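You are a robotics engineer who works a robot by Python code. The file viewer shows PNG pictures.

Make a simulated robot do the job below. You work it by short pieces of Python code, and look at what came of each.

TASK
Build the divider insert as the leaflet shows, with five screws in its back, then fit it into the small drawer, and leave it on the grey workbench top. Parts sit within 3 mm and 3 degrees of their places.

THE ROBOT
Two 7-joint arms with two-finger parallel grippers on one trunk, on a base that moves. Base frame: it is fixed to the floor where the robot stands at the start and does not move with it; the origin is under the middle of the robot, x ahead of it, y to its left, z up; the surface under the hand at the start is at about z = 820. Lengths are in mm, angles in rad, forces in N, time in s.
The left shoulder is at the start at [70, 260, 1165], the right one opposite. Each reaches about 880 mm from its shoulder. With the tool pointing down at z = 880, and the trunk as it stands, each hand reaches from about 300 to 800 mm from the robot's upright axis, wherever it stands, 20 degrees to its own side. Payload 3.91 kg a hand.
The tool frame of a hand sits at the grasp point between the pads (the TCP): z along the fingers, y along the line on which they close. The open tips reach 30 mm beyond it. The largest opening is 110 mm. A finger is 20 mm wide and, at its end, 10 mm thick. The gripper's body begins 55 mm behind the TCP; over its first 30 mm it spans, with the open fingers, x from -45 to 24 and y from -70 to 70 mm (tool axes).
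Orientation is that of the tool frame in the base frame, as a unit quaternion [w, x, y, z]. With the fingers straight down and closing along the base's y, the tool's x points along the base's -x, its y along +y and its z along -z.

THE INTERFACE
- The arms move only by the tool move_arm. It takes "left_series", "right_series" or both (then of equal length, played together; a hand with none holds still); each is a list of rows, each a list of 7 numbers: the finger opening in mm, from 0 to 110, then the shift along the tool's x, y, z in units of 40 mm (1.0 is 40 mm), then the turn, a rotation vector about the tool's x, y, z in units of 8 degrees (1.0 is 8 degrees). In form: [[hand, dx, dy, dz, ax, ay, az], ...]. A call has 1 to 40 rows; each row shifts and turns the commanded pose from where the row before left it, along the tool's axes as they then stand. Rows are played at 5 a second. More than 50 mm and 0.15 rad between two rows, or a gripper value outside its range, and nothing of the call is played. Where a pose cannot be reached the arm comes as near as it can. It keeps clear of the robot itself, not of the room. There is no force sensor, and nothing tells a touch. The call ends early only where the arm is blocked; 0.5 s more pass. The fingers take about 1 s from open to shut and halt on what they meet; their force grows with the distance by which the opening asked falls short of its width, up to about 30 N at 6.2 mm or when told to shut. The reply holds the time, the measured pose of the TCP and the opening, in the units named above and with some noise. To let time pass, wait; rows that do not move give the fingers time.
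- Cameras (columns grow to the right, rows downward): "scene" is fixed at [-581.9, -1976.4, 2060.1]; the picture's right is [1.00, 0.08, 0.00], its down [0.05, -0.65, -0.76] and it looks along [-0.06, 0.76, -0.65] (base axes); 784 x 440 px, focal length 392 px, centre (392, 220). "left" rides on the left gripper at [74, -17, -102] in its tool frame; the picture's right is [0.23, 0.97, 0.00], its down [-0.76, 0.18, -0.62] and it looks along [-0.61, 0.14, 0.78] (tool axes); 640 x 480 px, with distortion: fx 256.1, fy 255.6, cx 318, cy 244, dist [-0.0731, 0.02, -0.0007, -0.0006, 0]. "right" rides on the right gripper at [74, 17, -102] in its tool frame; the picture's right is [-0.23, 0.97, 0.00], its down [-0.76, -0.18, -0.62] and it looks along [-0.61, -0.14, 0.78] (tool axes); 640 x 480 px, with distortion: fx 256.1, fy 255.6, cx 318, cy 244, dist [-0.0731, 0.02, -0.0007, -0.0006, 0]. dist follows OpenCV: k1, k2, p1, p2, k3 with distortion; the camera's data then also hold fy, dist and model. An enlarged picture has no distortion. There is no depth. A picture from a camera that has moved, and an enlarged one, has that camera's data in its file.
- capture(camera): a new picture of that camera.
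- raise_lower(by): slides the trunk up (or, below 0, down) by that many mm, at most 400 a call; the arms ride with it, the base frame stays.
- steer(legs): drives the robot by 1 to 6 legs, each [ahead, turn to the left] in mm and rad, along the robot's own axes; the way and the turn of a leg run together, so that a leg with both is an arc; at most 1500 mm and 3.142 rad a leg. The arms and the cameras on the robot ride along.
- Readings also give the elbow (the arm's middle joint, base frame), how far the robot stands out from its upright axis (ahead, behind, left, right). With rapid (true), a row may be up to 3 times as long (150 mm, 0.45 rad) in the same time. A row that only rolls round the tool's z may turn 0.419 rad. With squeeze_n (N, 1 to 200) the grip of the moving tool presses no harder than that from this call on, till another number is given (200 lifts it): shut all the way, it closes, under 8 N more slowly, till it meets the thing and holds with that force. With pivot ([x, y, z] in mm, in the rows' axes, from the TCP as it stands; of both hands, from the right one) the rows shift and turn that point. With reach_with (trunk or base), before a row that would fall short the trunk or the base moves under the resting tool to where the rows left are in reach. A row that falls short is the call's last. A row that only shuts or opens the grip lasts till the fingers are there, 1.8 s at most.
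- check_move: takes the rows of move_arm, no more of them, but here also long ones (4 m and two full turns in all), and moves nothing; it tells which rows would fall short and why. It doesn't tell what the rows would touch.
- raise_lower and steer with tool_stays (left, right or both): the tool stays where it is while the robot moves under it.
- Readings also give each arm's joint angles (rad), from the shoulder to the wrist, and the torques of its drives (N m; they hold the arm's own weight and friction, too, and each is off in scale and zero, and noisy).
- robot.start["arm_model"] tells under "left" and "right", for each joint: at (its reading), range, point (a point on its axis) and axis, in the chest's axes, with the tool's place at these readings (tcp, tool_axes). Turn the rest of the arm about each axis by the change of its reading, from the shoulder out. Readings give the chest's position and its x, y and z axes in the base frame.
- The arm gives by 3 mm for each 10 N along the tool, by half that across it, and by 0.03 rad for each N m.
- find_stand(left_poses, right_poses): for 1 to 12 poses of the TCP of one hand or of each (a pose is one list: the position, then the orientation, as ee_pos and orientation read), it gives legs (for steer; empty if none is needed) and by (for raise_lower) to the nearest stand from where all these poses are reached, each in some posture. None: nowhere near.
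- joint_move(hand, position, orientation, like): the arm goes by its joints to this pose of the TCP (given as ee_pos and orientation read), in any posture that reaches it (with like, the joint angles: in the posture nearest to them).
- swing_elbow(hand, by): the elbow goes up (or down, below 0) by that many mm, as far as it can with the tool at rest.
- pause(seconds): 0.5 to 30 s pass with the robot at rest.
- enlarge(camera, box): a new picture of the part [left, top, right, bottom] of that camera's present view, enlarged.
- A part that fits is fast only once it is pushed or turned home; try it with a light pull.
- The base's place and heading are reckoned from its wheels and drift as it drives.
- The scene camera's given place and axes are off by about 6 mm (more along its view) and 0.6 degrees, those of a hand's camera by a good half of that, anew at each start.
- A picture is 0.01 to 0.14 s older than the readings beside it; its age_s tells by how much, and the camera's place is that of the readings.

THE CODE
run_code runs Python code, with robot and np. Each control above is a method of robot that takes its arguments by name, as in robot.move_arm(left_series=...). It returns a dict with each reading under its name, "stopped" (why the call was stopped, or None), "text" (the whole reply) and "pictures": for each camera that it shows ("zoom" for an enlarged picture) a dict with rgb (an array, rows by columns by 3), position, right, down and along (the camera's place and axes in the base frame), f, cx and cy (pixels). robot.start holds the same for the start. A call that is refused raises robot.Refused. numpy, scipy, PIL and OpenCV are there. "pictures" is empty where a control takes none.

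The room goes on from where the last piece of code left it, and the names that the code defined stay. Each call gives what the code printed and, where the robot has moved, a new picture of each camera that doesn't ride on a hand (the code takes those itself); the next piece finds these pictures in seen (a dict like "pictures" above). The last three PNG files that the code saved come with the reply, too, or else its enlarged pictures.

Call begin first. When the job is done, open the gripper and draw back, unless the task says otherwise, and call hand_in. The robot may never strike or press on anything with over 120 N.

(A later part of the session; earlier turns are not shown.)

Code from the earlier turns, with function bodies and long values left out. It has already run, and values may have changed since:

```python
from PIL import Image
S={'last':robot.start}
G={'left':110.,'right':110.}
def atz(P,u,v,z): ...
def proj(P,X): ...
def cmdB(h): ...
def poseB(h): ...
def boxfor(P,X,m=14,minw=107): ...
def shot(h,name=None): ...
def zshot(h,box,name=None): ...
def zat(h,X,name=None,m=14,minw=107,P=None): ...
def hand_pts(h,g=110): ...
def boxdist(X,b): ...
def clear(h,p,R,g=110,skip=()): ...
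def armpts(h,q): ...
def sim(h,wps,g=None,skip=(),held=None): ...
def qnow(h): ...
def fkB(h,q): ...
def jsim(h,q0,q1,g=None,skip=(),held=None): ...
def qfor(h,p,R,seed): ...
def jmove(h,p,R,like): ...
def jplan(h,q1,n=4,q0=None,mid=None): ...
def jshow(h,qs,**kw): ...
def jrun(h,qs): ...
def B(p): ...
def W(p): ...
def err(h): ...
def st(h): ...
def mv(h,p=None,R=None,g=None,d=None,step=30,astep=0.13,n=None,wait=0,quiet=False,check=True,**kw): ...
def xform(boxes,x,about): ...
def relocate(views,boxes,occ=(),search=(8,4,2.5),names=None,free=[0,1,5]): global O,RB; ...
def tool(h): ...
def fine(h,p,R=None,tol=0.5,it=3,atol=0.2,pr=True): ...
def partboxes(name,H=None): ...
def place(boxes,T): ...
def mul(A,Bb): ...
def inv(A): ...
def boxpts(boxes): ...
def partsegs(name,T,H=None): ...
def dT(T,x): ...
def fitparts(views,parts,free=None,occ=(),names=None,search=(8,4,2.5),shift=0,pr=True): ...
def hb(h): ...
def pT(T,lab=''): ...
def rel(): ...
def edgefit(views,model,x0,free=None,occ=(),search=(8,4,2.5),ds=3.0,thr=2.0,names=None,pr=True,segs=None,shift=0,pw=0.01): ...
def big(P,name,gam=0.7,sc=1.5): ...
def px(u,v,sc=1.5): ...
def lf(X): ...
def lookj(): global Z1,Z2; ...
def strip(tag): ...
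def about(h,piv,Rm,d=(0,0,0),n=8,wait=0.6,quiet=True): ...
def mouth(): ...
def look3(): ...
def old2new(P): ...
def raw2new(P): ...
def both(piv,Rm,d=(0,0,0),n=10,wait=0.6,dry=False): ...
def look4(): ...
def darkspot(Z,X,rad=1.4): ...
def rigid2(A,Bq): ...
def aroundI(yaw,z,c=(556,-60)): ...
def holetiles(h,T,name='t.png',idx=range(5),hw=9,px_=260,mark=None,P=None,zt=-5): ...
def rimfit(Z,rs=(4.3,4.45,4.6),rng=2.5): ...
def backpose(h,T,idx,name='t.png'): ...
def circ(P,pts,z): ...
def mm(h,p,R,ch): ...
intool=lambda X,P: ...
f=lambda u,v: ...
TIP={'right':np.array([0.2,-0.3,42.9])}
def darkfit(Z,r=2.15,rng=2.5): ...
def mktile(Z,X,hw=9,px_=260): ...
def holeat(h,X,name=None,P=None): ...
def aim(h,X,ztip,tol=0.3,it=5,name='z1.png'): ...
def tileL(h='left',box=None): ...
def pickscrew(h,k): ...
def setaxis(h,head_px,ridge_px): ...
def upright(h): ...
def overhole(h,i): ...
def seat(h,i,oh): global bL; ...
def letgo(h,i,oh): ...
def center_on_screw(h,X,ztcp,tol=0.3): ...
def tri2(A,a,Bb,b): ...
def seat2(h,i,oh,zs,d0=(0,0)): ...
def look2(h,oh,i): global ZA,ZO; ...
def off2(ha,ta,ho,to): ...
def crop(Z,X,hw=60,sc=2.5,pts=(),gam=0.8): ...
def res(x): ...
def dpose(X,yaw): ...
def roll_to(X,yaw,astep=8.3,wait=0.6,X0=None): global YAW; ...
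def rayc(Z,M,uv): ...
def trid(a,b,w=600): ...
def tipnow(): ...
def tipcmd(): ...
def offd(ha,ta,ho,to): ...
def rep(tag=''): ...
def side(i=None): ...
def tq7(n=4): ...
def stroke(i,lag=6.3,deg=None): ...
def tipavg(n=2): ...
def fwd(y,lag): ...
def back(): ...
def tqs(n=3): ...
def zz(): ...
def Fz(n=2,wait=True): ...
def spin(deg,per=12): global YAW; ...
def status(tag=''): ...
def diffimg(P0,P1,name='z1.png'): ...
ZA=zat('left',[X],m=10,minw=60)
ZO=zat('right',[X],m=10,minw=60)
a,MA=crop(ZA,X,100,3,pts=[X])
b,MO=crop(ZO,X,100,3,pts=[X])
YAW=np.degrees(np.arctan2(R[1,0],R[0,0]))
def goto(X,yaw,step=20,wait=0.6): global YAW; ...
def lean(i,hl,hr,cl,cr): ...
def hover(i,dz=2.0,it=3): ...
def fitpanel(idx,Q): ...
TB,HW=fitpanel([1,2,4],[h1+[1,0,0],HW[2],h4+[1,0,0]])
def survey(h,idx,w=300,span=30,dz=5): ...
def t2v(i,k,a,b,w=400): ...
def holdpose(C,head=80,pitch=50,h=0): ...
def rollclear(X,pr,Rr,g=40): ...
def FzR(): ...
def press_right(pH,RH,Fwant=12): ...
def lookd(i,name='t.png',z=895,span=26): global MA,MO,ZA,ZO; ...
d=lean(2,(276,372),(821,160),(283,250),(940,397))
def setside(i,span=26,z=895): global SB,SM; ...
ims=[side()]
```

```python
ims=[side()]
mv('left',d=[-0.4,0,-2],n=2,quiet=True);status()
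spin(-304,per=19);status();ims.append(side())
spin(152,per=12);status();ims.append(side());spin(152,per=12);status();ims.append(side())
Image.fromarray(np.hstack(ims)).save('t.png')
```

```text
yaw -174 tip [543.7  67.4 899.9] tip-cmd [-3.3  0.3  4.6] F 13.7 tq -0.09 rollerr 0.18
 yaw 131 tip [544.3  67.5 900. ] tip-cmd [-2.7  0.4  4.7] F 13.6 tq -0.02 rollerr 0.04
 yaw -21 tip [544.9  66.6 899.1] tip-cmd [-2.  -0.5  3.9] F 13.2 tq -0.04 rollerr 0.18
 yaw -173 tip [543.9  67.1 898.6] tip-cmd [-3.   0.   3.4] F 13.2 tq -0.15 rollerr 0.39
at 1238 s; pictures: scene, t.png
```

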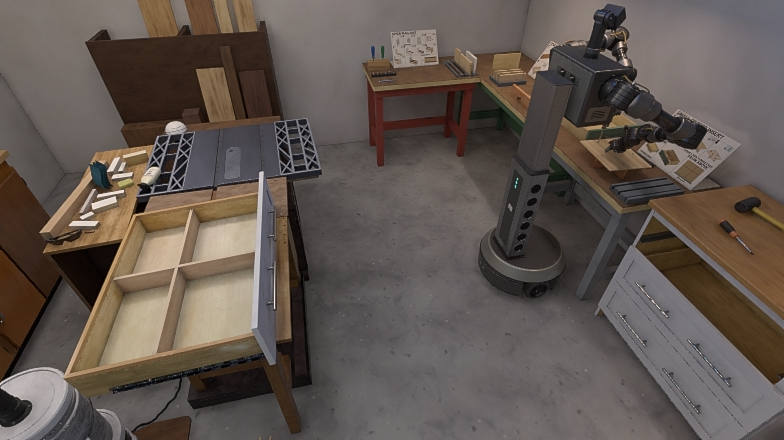

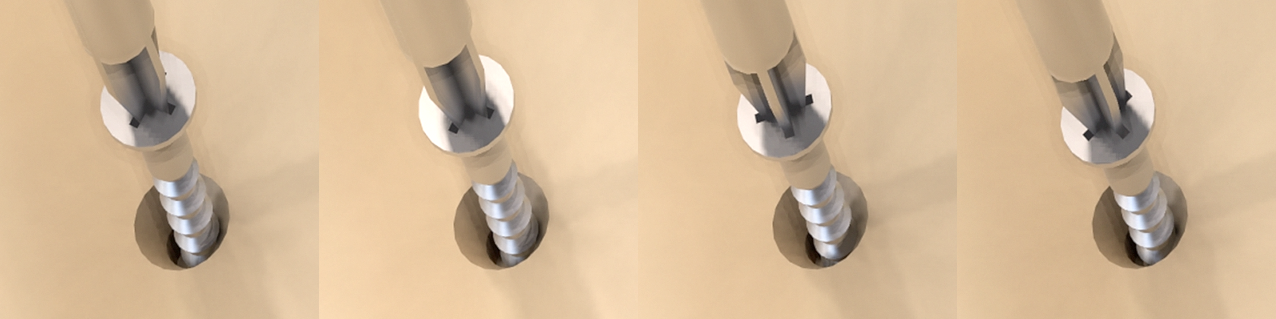

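```python
def keepF(F,want):
    dz=np.clip((F-want)/3.3,-3.2,3.2)
    if abs(dz)>0.35: mv('left',d=[0,0,dz],n=max(1,int(abs(dz)/0.8)),quiet=True)
def toback():
    n=int((130-YAW)/16)
    if n>0: spin(-16*n,per=16)
def strokes(n,want=24,zstop=None):
    ims=[];F,q,t=status()
    for k in range(n):
        if zstop and t[2]<zstop: break
        toback();keepF(F,want);deg=8*int((YAW+178)/8);spin(deg,per=12);F,q,t=status();ims.append(side())
        if F<8 or q<-0.5: break
    return ims
def sheet(ims,name='t.png',k=4):
    ims=ims+[ims[0]*0]*((-len(ims))%k);Image.fromarray(np.vstack([np.hstack(ims[i:i+k]) for i in range(0,len(ims),k)])).save(name)
mv('left',d=[-1.6,0,0],n=2,quiet=True)
sheet(strokes(4))
```

```text
yaw -173 tip [544.3  67.3 898.5] tip-cmd [-1.1  0.2  3.2] F 10.4 tq -0.12 rollerr 0.03
 yaw -173 tip [545.2  68.  896.9] tip-cmd [-0.2  0.9  4.9] F 21.0 tq -0.12 rollerr 0.73
 yaw -173 tip [545.5  68.  895.2] tip-cmd [0.1 0.8 4. ] F 19.3 tq -0.18 rollerr 0.62
 yaw -173 tip [545.3  67.2 893.7] tip-cmd [-0.   0.1  4. ] F 17.6 tq -0.18 rollerr 0.73
 yaw -173 tip [545.1  67.2 892.3] tip-cmd [-0.2  0.1  4.5] F 20.5 tq -0.26 rollerr 0.86
at 1283 s; pictures: scene, t.png
```

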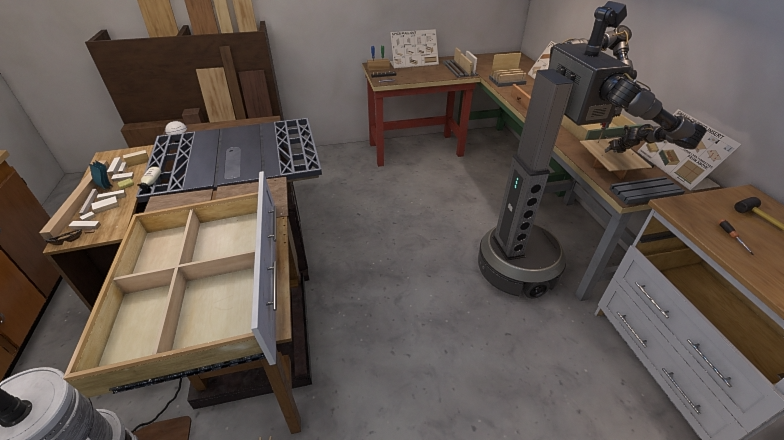

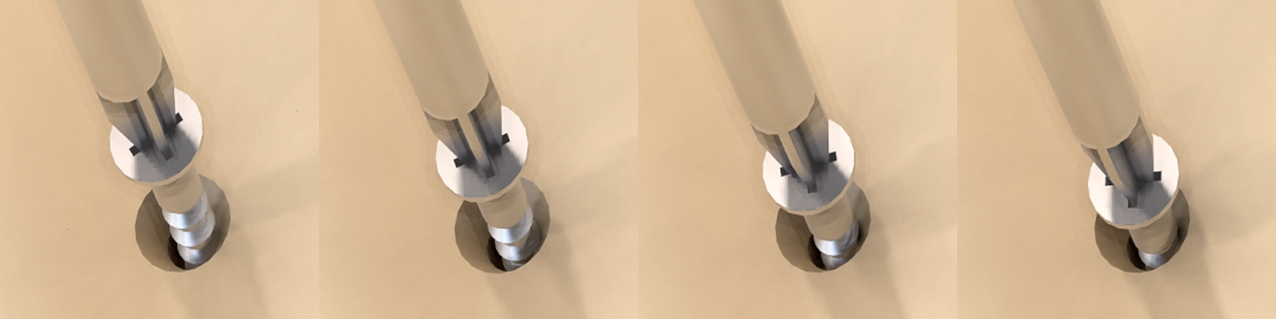

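```python
sheet(strokes(2,want=27))
```

```text
yaw -173 tip [545.2  67.2 892.3] tip-cmd [-0.1  0.1  4.5] F 20.7 tq -0.21 rollerr 0.86
 yaw -173 tip [544.   67.  890.9] tip-cmd [-1.3 -0.1  5. ] F 18.6 tq -0.22 rollerr 0.86
 yaw -173 tip [545.8  67.2 889.4] tip-cmd [0.5 0.1 6.1] F 21.6 tq -0.3 rollerr 0.98
at 1306 s; pictures: scene, t.png
```

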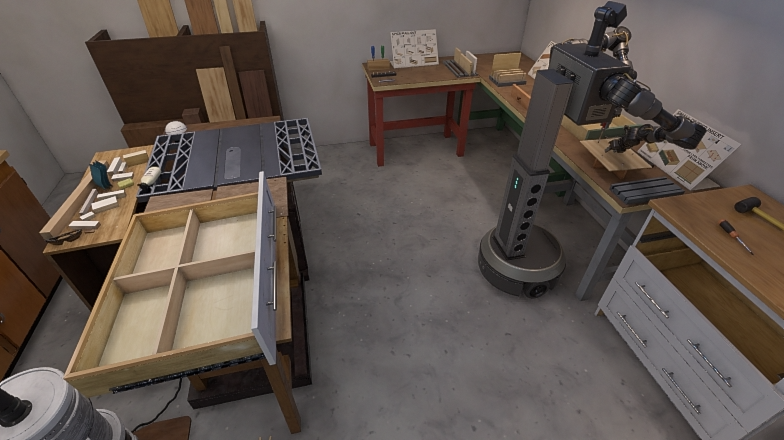

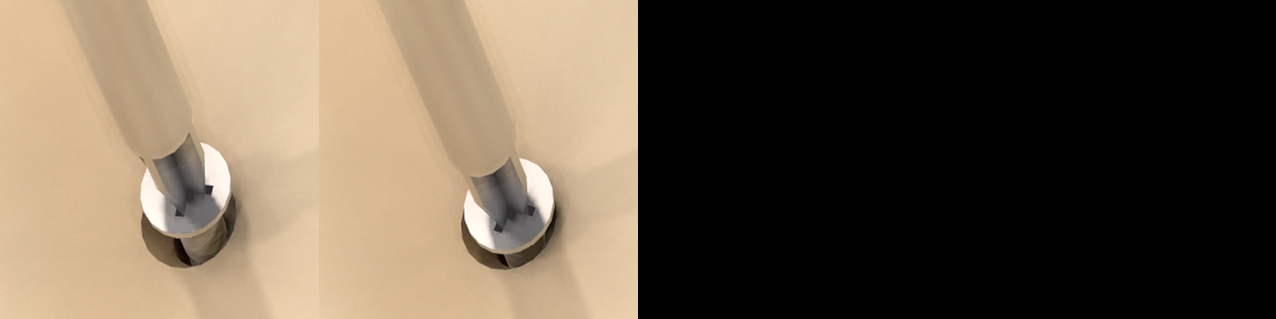

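```python
def snug(maxdeg=240,step=6,lim=-0.55):
    done=0;log=[]
    while done<maxdeg:
        if YAW-step<-178: toback();spin(8,per=8)
        spin(step,per=step/1.0);done+=step;q=S['last']['left_joint torques'][6]
        if q<-0.45: q=Fz(3)[1]
        log.append(round(float(q),2))
        if q<lim: break
    print('turned',done,log);return q<lim
toback();keepF(21.6,29);spin(176,per=12);status();ims=[side()]
ok=snug(240);status();ims.append(side());sheet(ims)
```

```text
yaw -61 tip [544.8  67.3 890.4] tip-cmd [-0.5  0.2  9.3] F 34.9 tq -0.02 rollerr 0.33
turned 90 [0.07, 0.02, -0.07, 0.02, 0.05, 0.05, -0.06, -0.07, -0.55, -0.43, -0.34, -0.31, -0.38, -0.14, -0.68]
 yaw -151 tip [545.1  65.7 888.7] tip-cmd [-0.2 -1.4  7.6] F 29.0 tq -0.6 rollerr 1.66
at 1334 s; pictures: scene, t.png
```

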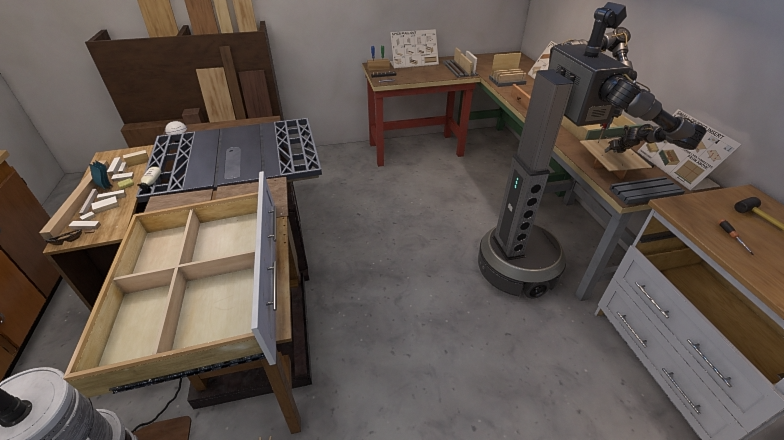

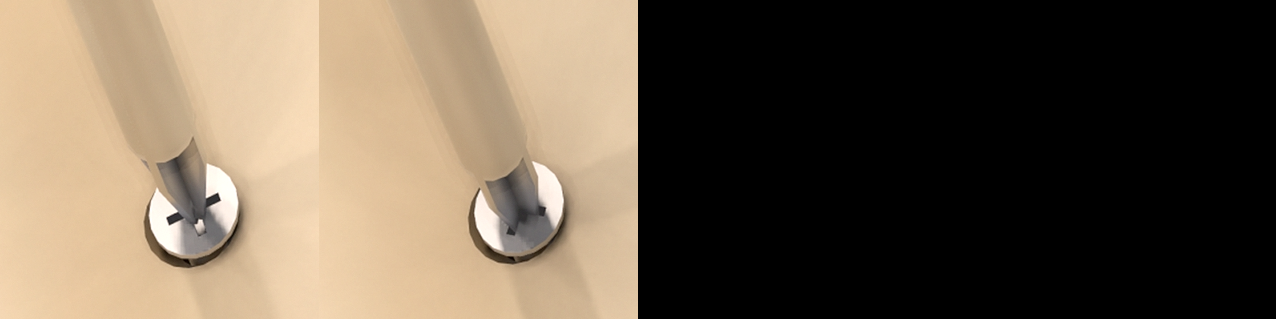

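```python
spin(-12,per=12);mv('left',d=[0,0,9],n=6,quiet=True);mv('left',d=[0,0,16],n=4,wait=0.6,quiet=True);status()
lookd(2,z=890,span=16)
```

```text
yaw -139 tip [545.   67.2 904.8] tip-cmd [-0.3  0.  -1.3] F 2.0 tq 0.01 rollerr 0.12
tip [545.01  67.15 904.81] err [ 0.8 -0.6 -2. ]
at 1340 s; pictures: scene, t.png
```

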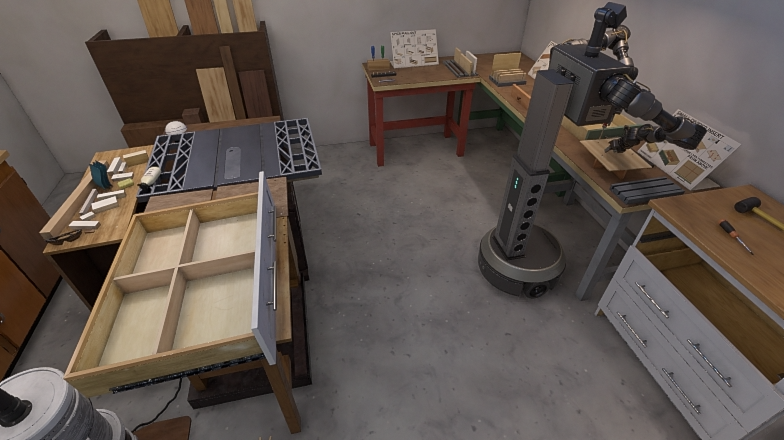

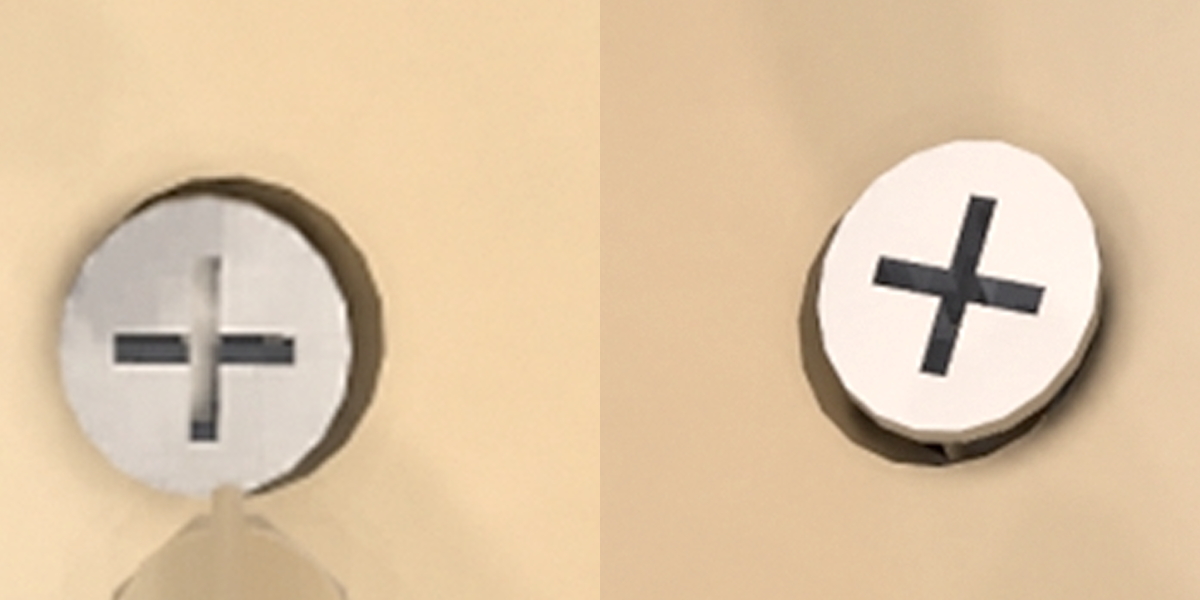

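```python
d=lean(2,(205,347),(959,286),(228,338),(950,312))
P=shot('right');HW[1]=atz(P,*px(462,272),890);lookd(1,z=890,span=16)
```

```text
head [545.87  67.45 891.02] hole [545.43  67.9  889.97] gap [0.96 0.31 0.26] head-hole [ 0.46 -0.44  1.05]
tip [545.01  67.15 904.81] err [ 0.8 -0.6 -2. ]
at 1340 s; pictures: t.png
```

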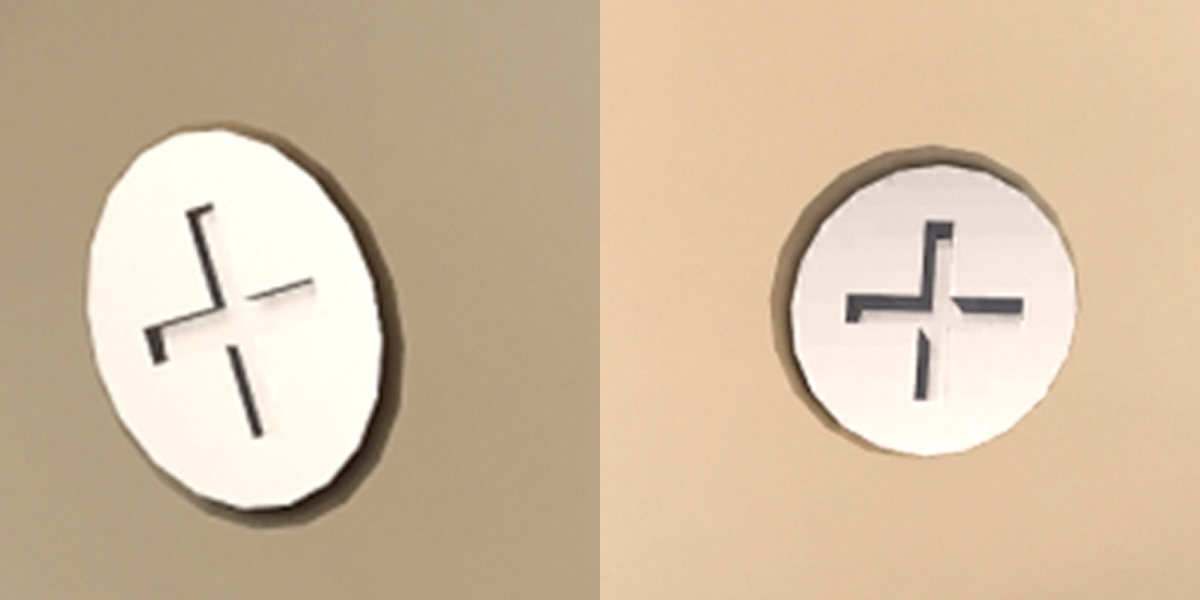

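```python
hover(2,2.0);lookd(2,z=892,span=16)
```

```text
tip [546.51  66.88 893.74] err [-0.1  0.6  0.2]
at 1344 s; pictures: scene, t.png
```

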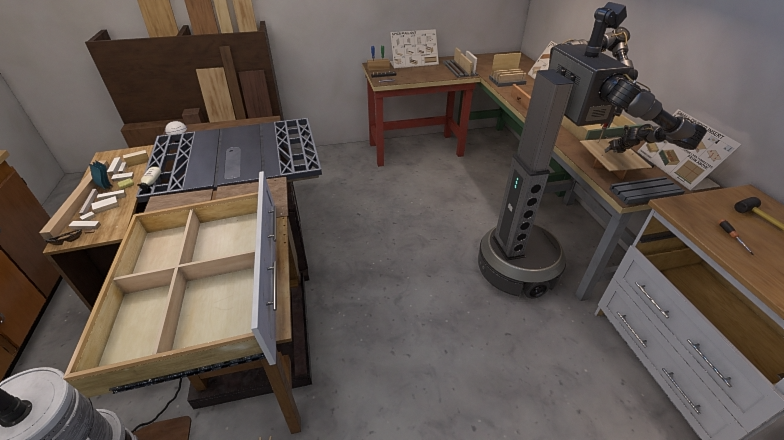

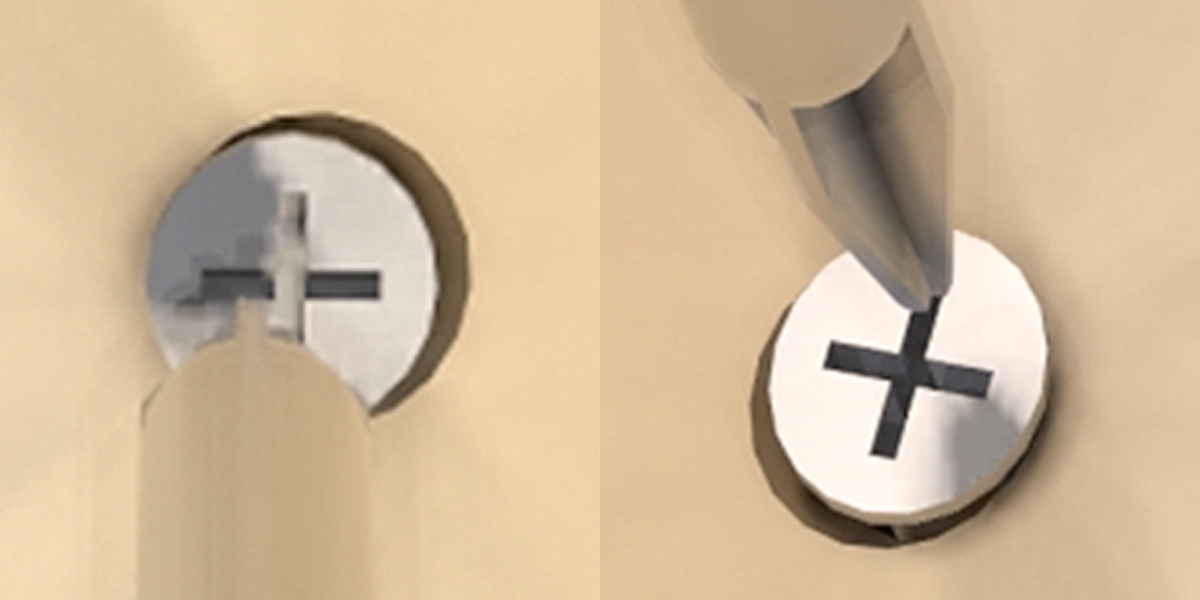

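```python
o=offd((291,284),(253,330),(908,370),(922,290))
setside(2,span=16,z=891);mv('left',d=np.r_[-o[:2],1.0-o[2]],n=1,wait=0.6,quiet=True);ims=[side()]
mv('left',d=[0,0,-3.6],n=3,quiet=True);status();ims.append(side())
mv('left',d=[0,0,-3.2],n=4,quiet=True);status();ims.append(side());sheet(ims)
```

```text
head [545.66  67.83 890.49] tip-head [ 1.11 -0.23  2.25] [ 1.13 -0.22  2.25] tip in tool [ -4.06   0.32 135.5 ]
 yaw -139 tip [545.6  67.  888.6] tip-cmd [-0.3  0.7 -0.3] F 0.3 tq -0.05 rollerr 0.12
 yaw -139 tip [546.4  67.3 888.5] tip-cmd [0.5 1.1 2.7] F 9.0 tq -0.01 rollerr 0.12
at 1350 s; pictures: scene, t.png
```

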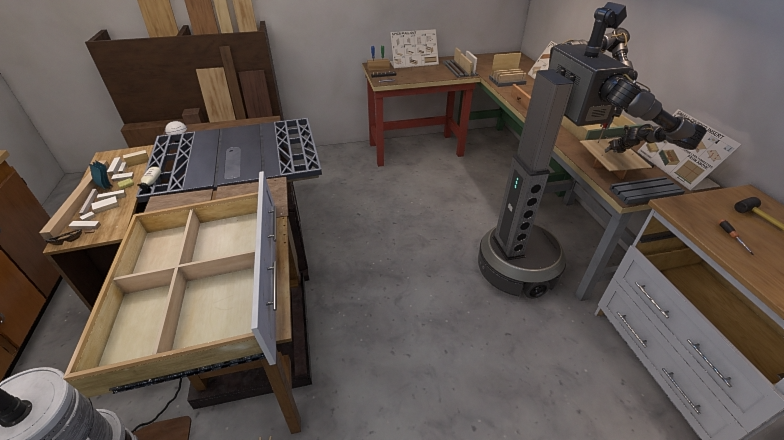

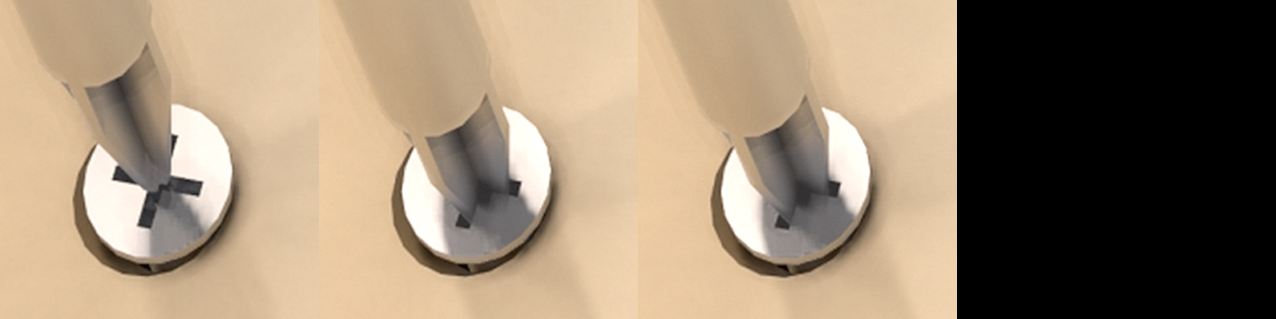

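```python
mv('right',d=[0,0,-2],n=2,quiet=True)
toback();mv('left',d=[0,0,-9.6],n=6,quiet=True);status();ims=[side()];log=[]
for k in range(21):
    spin(6,per=6);q=Fz(2)[1];log.append(round(float(q),2))
    if k%3==2 or q<-0.85: ims.append(side())
    if q<-0.85: break
print(log);status();sheet(ims)
```

```text
yaw 117 tip [546.6  65.4 889.2] tip-cmd [ 0.6 -0.8 13. ] F 38.0 tq 0.07 rollerr 0.22
[0.02, -0.17, -0.7, -0.35, -0.33, -0.3, -0.26, -0.27, -0.32, -0.32, -0.24, -0.33, -0.39, -0.3, -0.32, -0.27, -0.32, -0.39, -0.34, -0.28, -0.36]
 yaw -9 tip [543.9  66.8 888. ] tip-cmd [-2.   0.5 11.9] F 35.6 tq -0.32 rollerr 0.57
at 1390 s; pictures: scene, t.png
```

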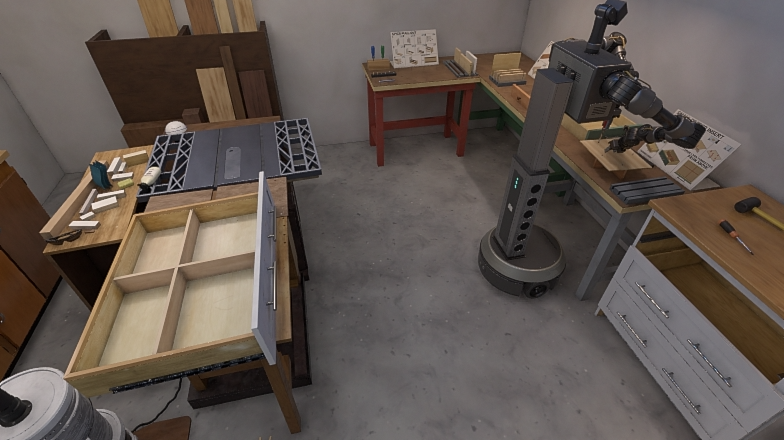

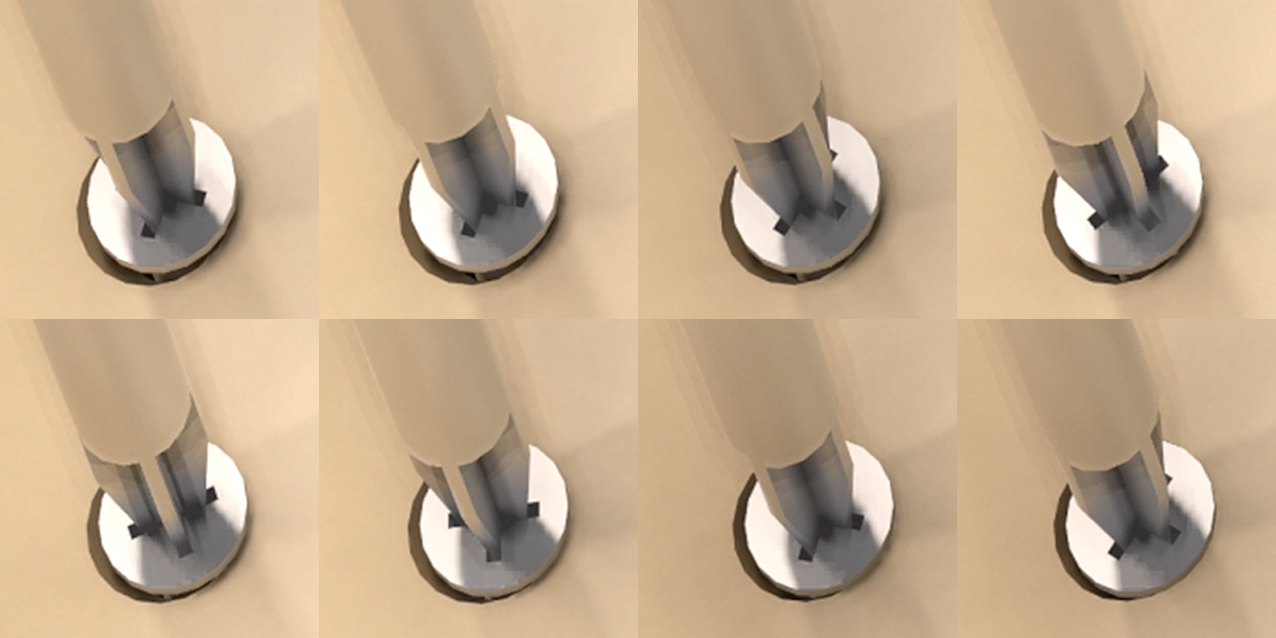

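```python
def creep(nmax=26,step=6,lim=-0.8,every=4):
    ims=[side()];log=[]
    for k in range(nmax):
        if YAW-step<-178: toback()
        spin(step,per=step);q=S['last']['left_joint torques'][6]
        if q<-0.45: q=Fz(2)[1]
        log.append(round(float(q),2))
        if k%every==every-1 or q<lim: ims.append(side())
        if q<lim: break
    print(log);status();sheet(ims);return q
creep()
```

```text
[-0.14, -0.39, -0.4, -0.37, -0.45, -0.83]
 yaw -45 tip [547.1  66.2 887.7] tip-cmd [ 1.1 -0.1 11.5] F 38.9 tq -0.74 rollerr 1.35
at 1396 s; pictures: scene, t.png
```

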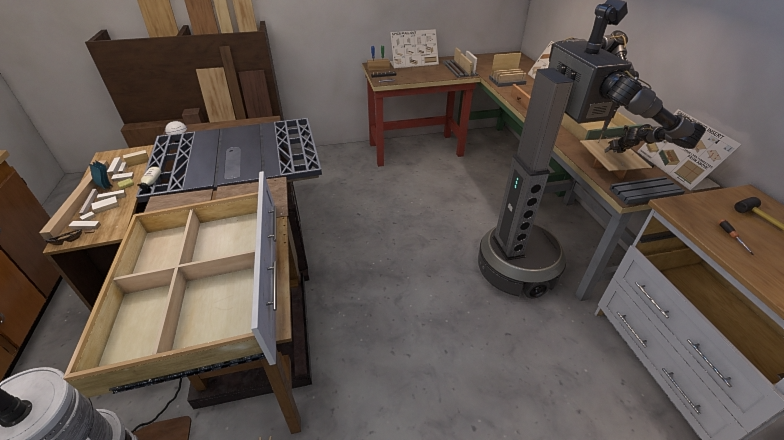

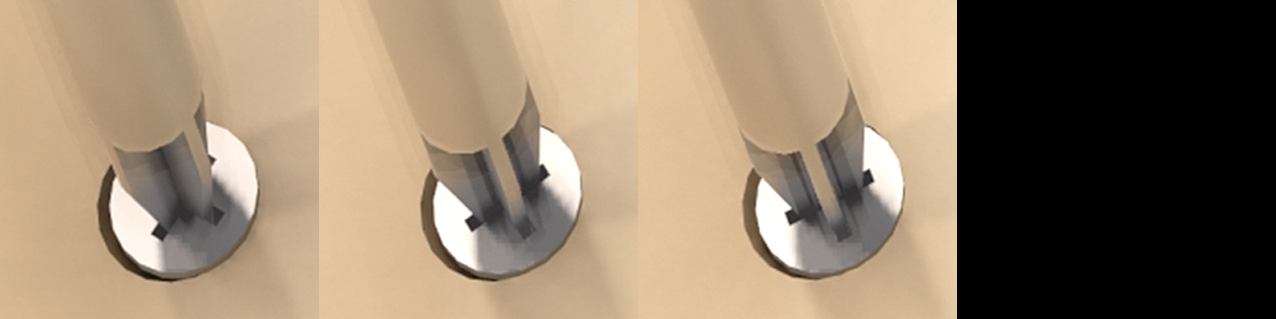

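```python
ims=[side()]
for k in range(2):
    spin(3.2,per=3.2);F,q=Fz(3);print(round(F,1),round(q,2),err('left')[1][2].round(2));ims.append(side())
    if q<-0.95: break
sheet(ims)
```

```text
39.1 -0.54 1.35
39.4 -0.36 0.6
at 1400 s; pictures: scene, t.png
```

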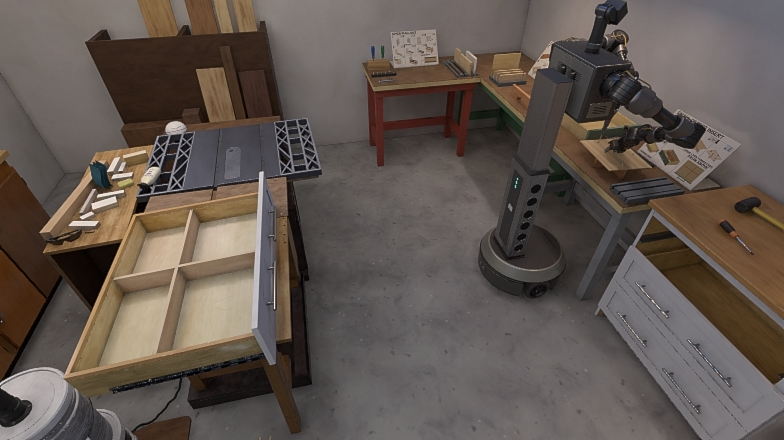

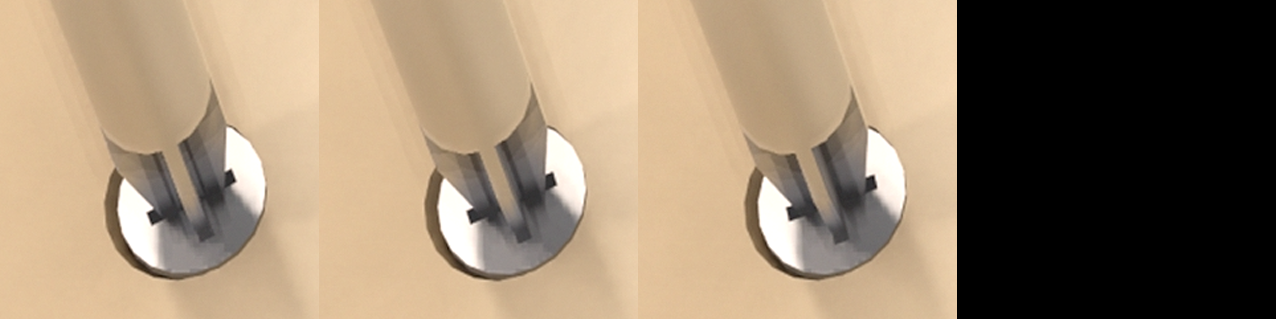

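```python
def creep(nmax=30,every=5,lim=-0.95):
    ims=[side()];log=[];q=0;tot=0
    for k in range(nmax):
        step=6 if q>-0.55 else 3.2
        if YAW-step<-178: toback()
        spin(step,per=step);tot+=step;q=S['last']['left_joint torques'][6]
        if q<-0.45: q=Fz(2)[1]
        log.append(round(float(q),2))
        if k%every==every-1 or q<lim: ims.append(side())
        if q<lim: break
    print('turned',tot,log);status();sheet(ims);return q
creep(20)
```

```text
turned 76.00000000000001 [-0.29, -0.29, -0.28, -0.44, -0.35, -0.71, -0.4, -0.43, -0.4, -0.45, -0.61, -0.72, -0.81, -0.93, -1.0]
 yaw -128 tip [547.5  66.3 888. ] tip-cmd [ 1.6  0.1 11.9] F 37.1 tq -0.97 rollerr 1.66
at 1417 s; pictures: scene, t.png
```

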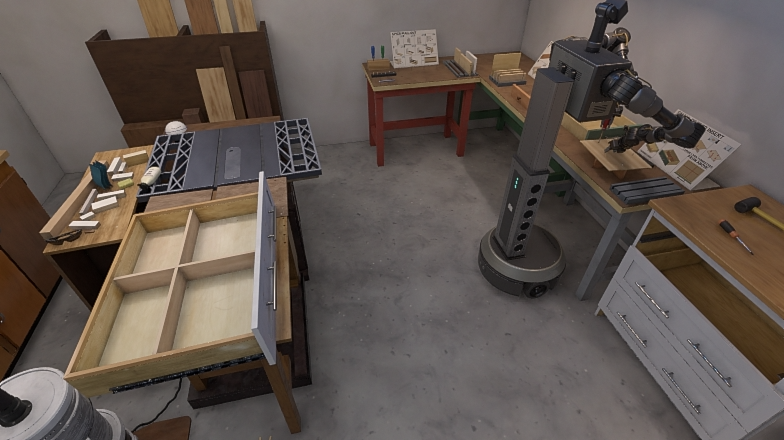

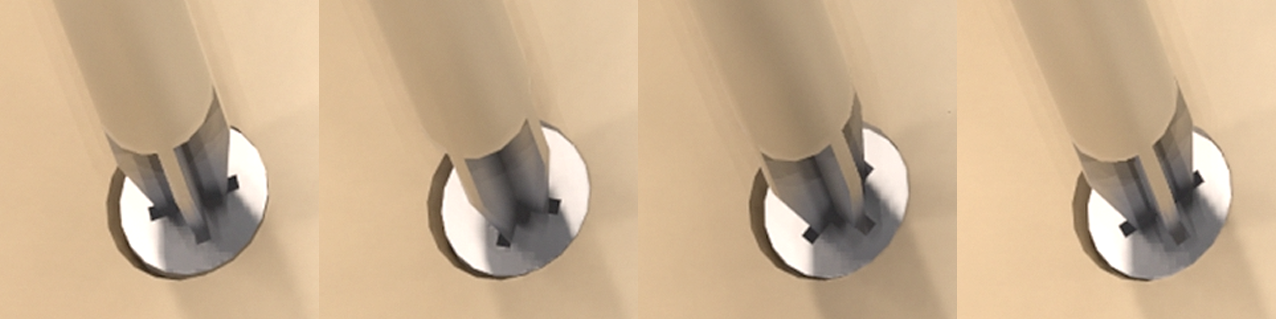

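```python
def release():
    spin(-12,per=12);F=Fz(1)[0];mv('left',d=[0,0,max(F,0)/3.3],n=5,quiet=True);mv('left',d=[0,0,20],n=5,wait=0.5,quiet=True)
release();lookd(2,z=890,span=16)
mv('right',d=[0,0,8],n=4,quiet=True);mv('right',d=[0,0,40],step=10,quiet=True)
pH,RH=holdpose([535,-150]);print(pH,[rollclear(HW[i],pH,RH) for i in (1,3,4)])
sim('right',[(pH+[0,0,50],RH),(pH,RH)],g=40,skip=('back','long','cross'))
```

```text
tip [546.17  66.43 906.91] err [-0.2 -0.3 -0. ]
[ 532.96  -161.568  918.   ] [np.float64(52.6), np.float64(30.1), np.float64(31.6)]
[ 533. -162.  968.] hand (45.3, 'screws') arm (145.7, 'screws') load  other 40 q [ 1.18  0.7  -1.95  2.06 -0.37 -0.35 -2.02] e 0
[ 533. -162.  918.] hand (24.6, 'screws') arm (127.2, 'screws') load  other 115 q [ 1.08  0.66 -1.97  1.92 -0.29 -0.31 -2.13] e 0
every row is in reach
at 1423 s; pictures: scene, t.png
```

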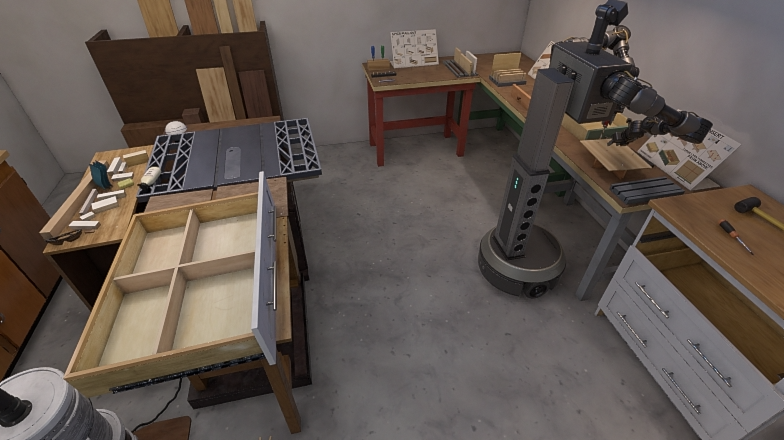

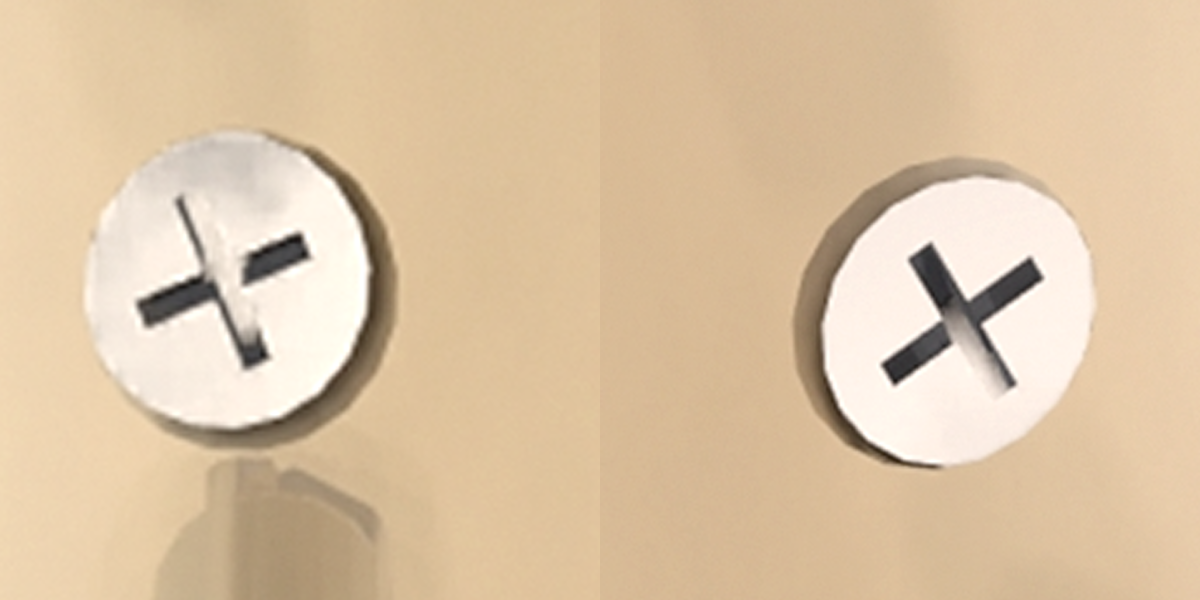

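```python
d=lean(2,(224,281),(962,320),(243,288),(946,312))
mv('right',pH+[0,0,50],RH,step=20,quiet=True);press_right(pH,RH,Fwant=12)
goto(np.r_[HW[2][:2],925],YAW,wait=0);goto(np.r_[HW[1][:2],925],90,wait=0);goto(np.r_[HW[1][:2],906],90)
lookd(1,z=890,span=20)
```

```text
head [547.32  67.1  889.61] hole [546.86  67.34 889.75] gap [0.55 0.07 0.06] head-hole [ 0.39 -0.26 -0.14]
  z 926.5 lag 1.4 F 0.2
  z 925.3 lag 1.7 F -0.3
  z 922.2 lag 0.3 F -0.8
  z 920.7 lag 0.3 F -0.3
  z 919.2 lag 0.5 F 1.0
  z 919.2 lag 2.1 F 3.3
  z 919.7 lag 4.1 F 6.9
  z 919.2 lag 5.2 F 11.0
tip [535.42 -24.44 905.3 ] err [-0.9  1.8 -0.9]
at 1449 s; pictures: scene, t.png
```

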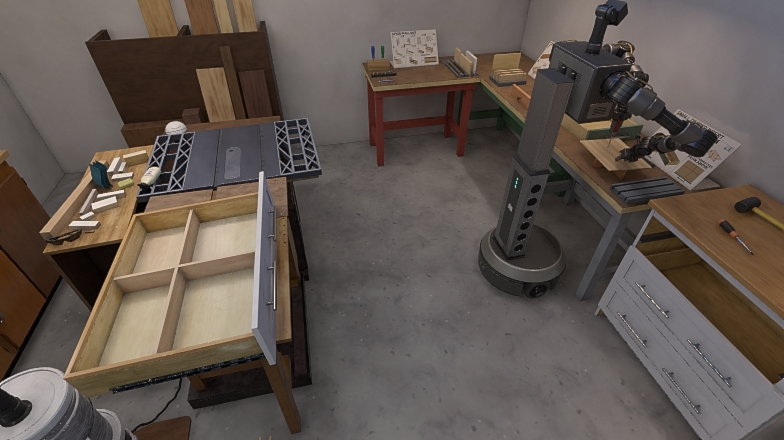

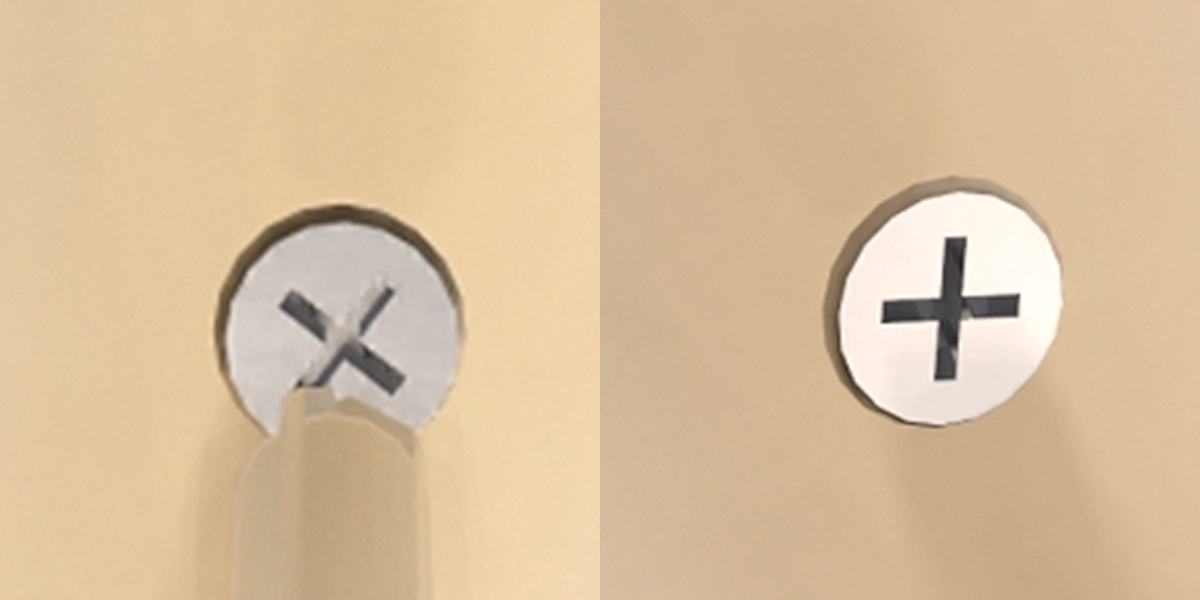

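```python
d=lean(1,(342,340),(951,308),(339,330),(943,302))
TIP['left']=np.array([-3.7,0.1,135.2])
spin(63.2,per=16);hover(1,2.0);lookd(1,z=892,span=16)
```

```text
head [536.79 -27.08 889.93] hole [536.62 -26.78 889.95] gap [0.17 0.02 0.01] head-hole [ 0.18 -0.3  -0.02]
tip [535.73 -27.24 892.47] err [-0.   1.4  0.4]
at 1454 s; pictures: scene, t.png
```

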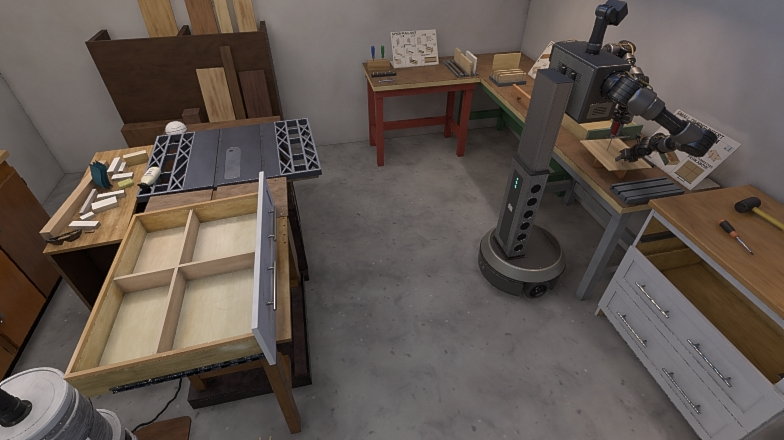

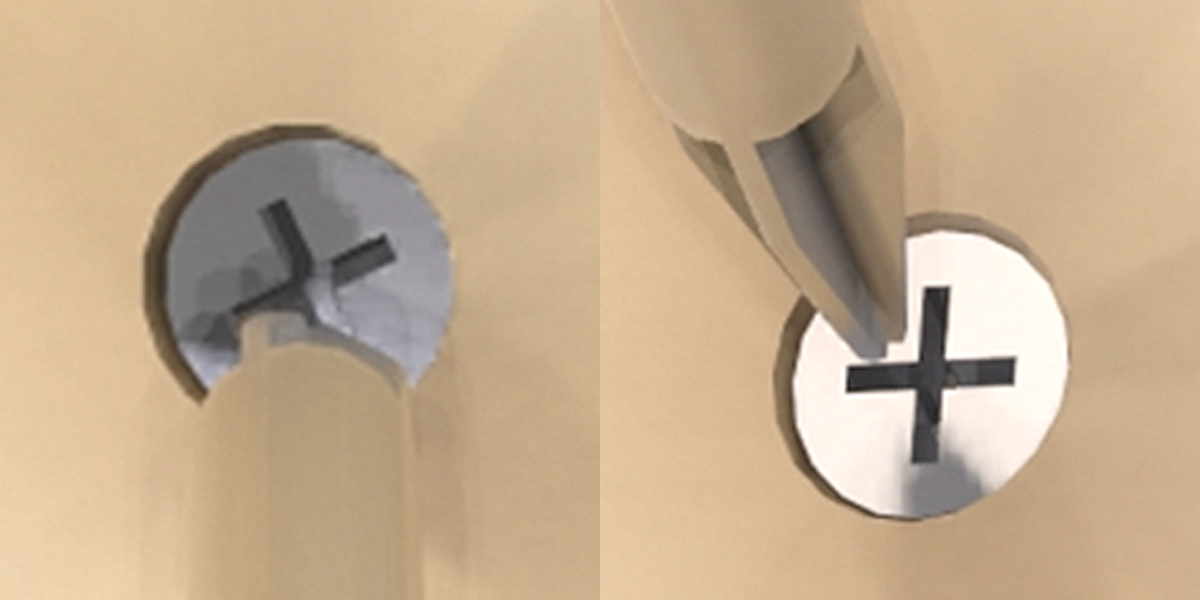

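```python
def engage(i,o,span=16,z=891):
    setside(i,span=span,z=z);mv('left',d=np.r_[-o[:2],1.0-o[2]],n=1,wait=0.6,quiet=True);ims=[side()]
    mv('left',d=[0,0,-3.6],n=3,quiet=True);status();ims.append(side())
    mv('left',d=[0,0,-2.4],n=3,quiet=True);status();ims.append(side());sheet(ims)
engage(1,offd((310,283),(303,338),(930,374),(882,340)))
```

```text
head [536.62 -27.12 889.97] tip-head [-0.74 -0.38  1.94] [-0.78 -0.37  1.95] tip in tool [ -3.69   0.41 135.77]
 yaw 27 tip [536.5 -26.6 887.7] tip-cmd [-0.2  1.3 -0.8] F -1.8 tq -0.01 rollerr 0.24
 yaw 27 tip [536.  -27.1 886.6] tip-cmd [-0.6  0.8  0.6] F 6.4 tq 0.02 rollerr 0.14
at 1459 s; pictures: scene, t.png
```

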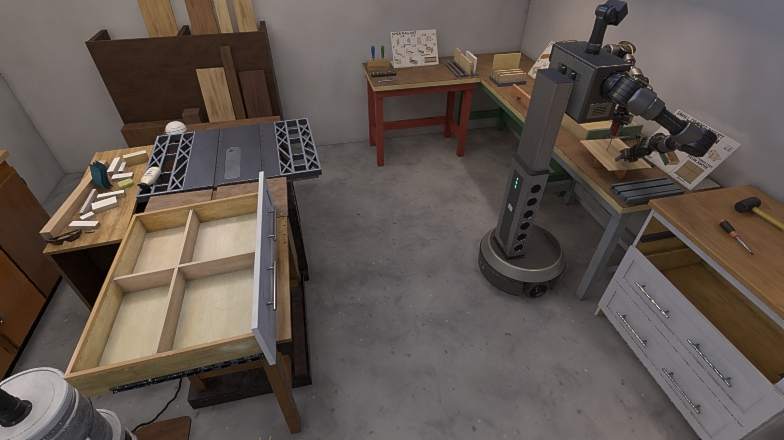

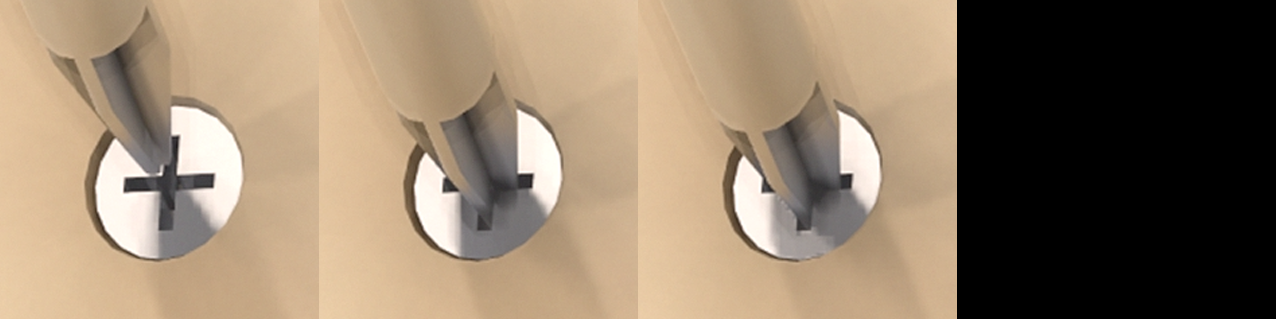

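```python
mv('left',d=[0,0,-9.6],n=6,quiet=True);status();creep(16,every=3)
```

```text
yaw 27 tip [536.7 -27.5 886.9] tip-cmd [ 0.   0.4 10.5] F 33.7 tq -0.02 rollerr 0.14
turned 15.2 [-0.17, -0.81, -0.96]
 yaw 11 tip [535.9 -28.5 887.2] tip-cmd [-0.7 -0.6 10.7] F 33.1 tq -0.93 rollerr 1.67
at 1466 s; pictures: scene, t.png
```

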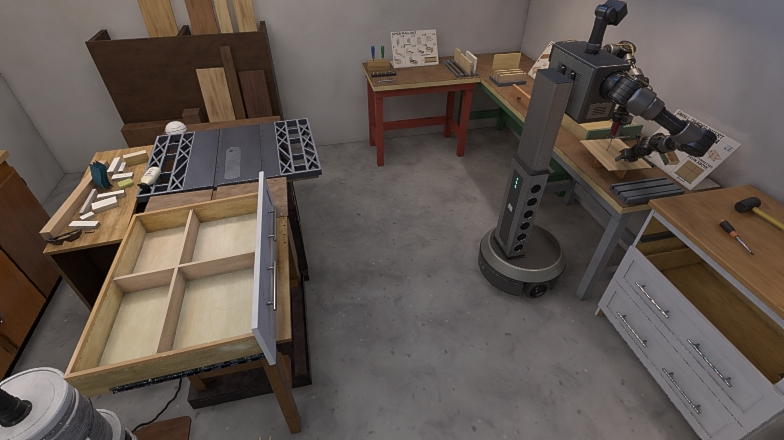

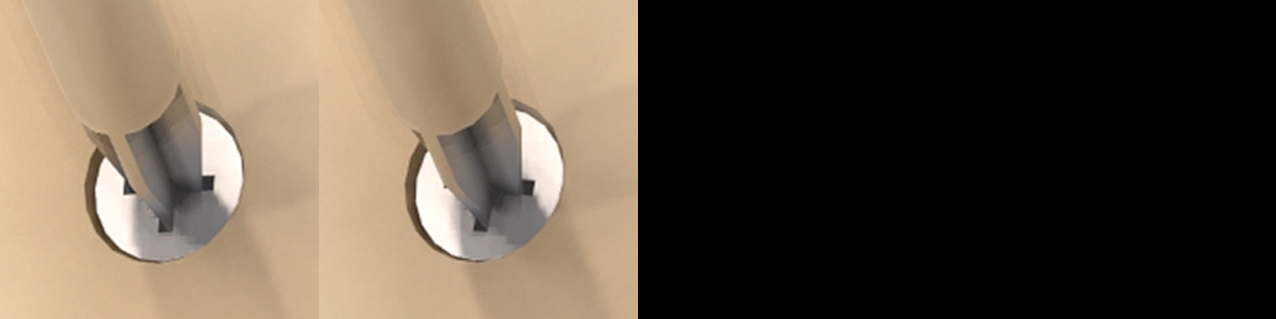

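```python
release();TB,HWn=fitpanel([1,2],[HW[1],HW[2]]);HW[[0,3,4]]=HWn[[0,3,4]];print(HW.round(1))
goto(np.r_[HW[1][:2],930],YAW,wait=0)
print([ (y,rollclear(HW[4],*cmdB('right'))) for y in (0,)])
def pathclear(X0,X1,y0,y1):
    pr,Rr=poseB('right');XR=pr+hand_pts('right',G['right'])@Rr.T;m=[]
    for t in np.linspace(0,1,15):
        p,R=dpose(np.array(X0)*(1-t)+np.array(X1)*t,y0+(y1-y0)*t);XL=np.r_[p+hand_pts('left',27)@R.T,[p+R@[0,0,z] for z in range(30,136,15)]]
        m.append(np.linalg.norm(XL[:,None]-XR[None],axis=2).min())
    return round(min(m),1)
print(pathclear(np.r_[HW[1][:2],930],[650,-30,930],YAW,45),pathclear([650,-30,930],np.r_[HW[4][:2],920],45,45))
sim('left',[dpose([650,-30,930],45),dpose(np.r_[HW[4][:2],920],45),dpose(np.r_[HW[4][:2],890],130),dpose(np.r_[HW[4][:2],890],0),dpose(np.r_[HW[4][:2],890],-175)],g=27)
```

```text
yaw -96.21 [557.7 -64.4] res [[-0.0, -0.2], [0.0, 0.2]]
[[ 519.3 -186.   890. ]
 [ 536.6  -26.8  890. ]
 [ 546.9   67.3  890. ]
 [ 465.   -84.5  890. ]
 [ 643.9 -104.   890. ]]
[(0, np.float64(36.6))]
91.6 70.6
[ 653.  -27. 1065.] hand (137.4, 'screws') arm (268.9, 'leaflet') load  other 93 q [ 1.61  0.07 -1.88  1.54 -1.27  0.05  0.68] e 0
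[ 646. -101. 1055.] hand (121.7, 'screws') arm (268.9, 'leaflet') load  other 71 q [ 1.59 -0.12 -1.88  1.35 -1.27  0.08  0.7 ] e 0
[ 641. -101. 1025.] hand (91.8, 'screws') arm (255.7, 'screws') load  other 43 q [ 1.45 -0.11 -1.76  1.29 -1.37 -0.06  2.1 ] e 0
[ 648. -104. 1025.] hand (91.5, 'screws') arm (255.7, 'leaflet') load  other 40 q [ 1.66 -0.2  -2.15  1.35 -1.    0.21  0.01] e 0
[ 640. -104. 1025.] hand (91.7, 'screws') arm (255.7, 'screws') load  other 35 q [ 1.81 -0.3  -2.43  1.45 -0.66  0.32 -2.83] e 0
every row is in reach
at 1471 s; pictures: scene
```

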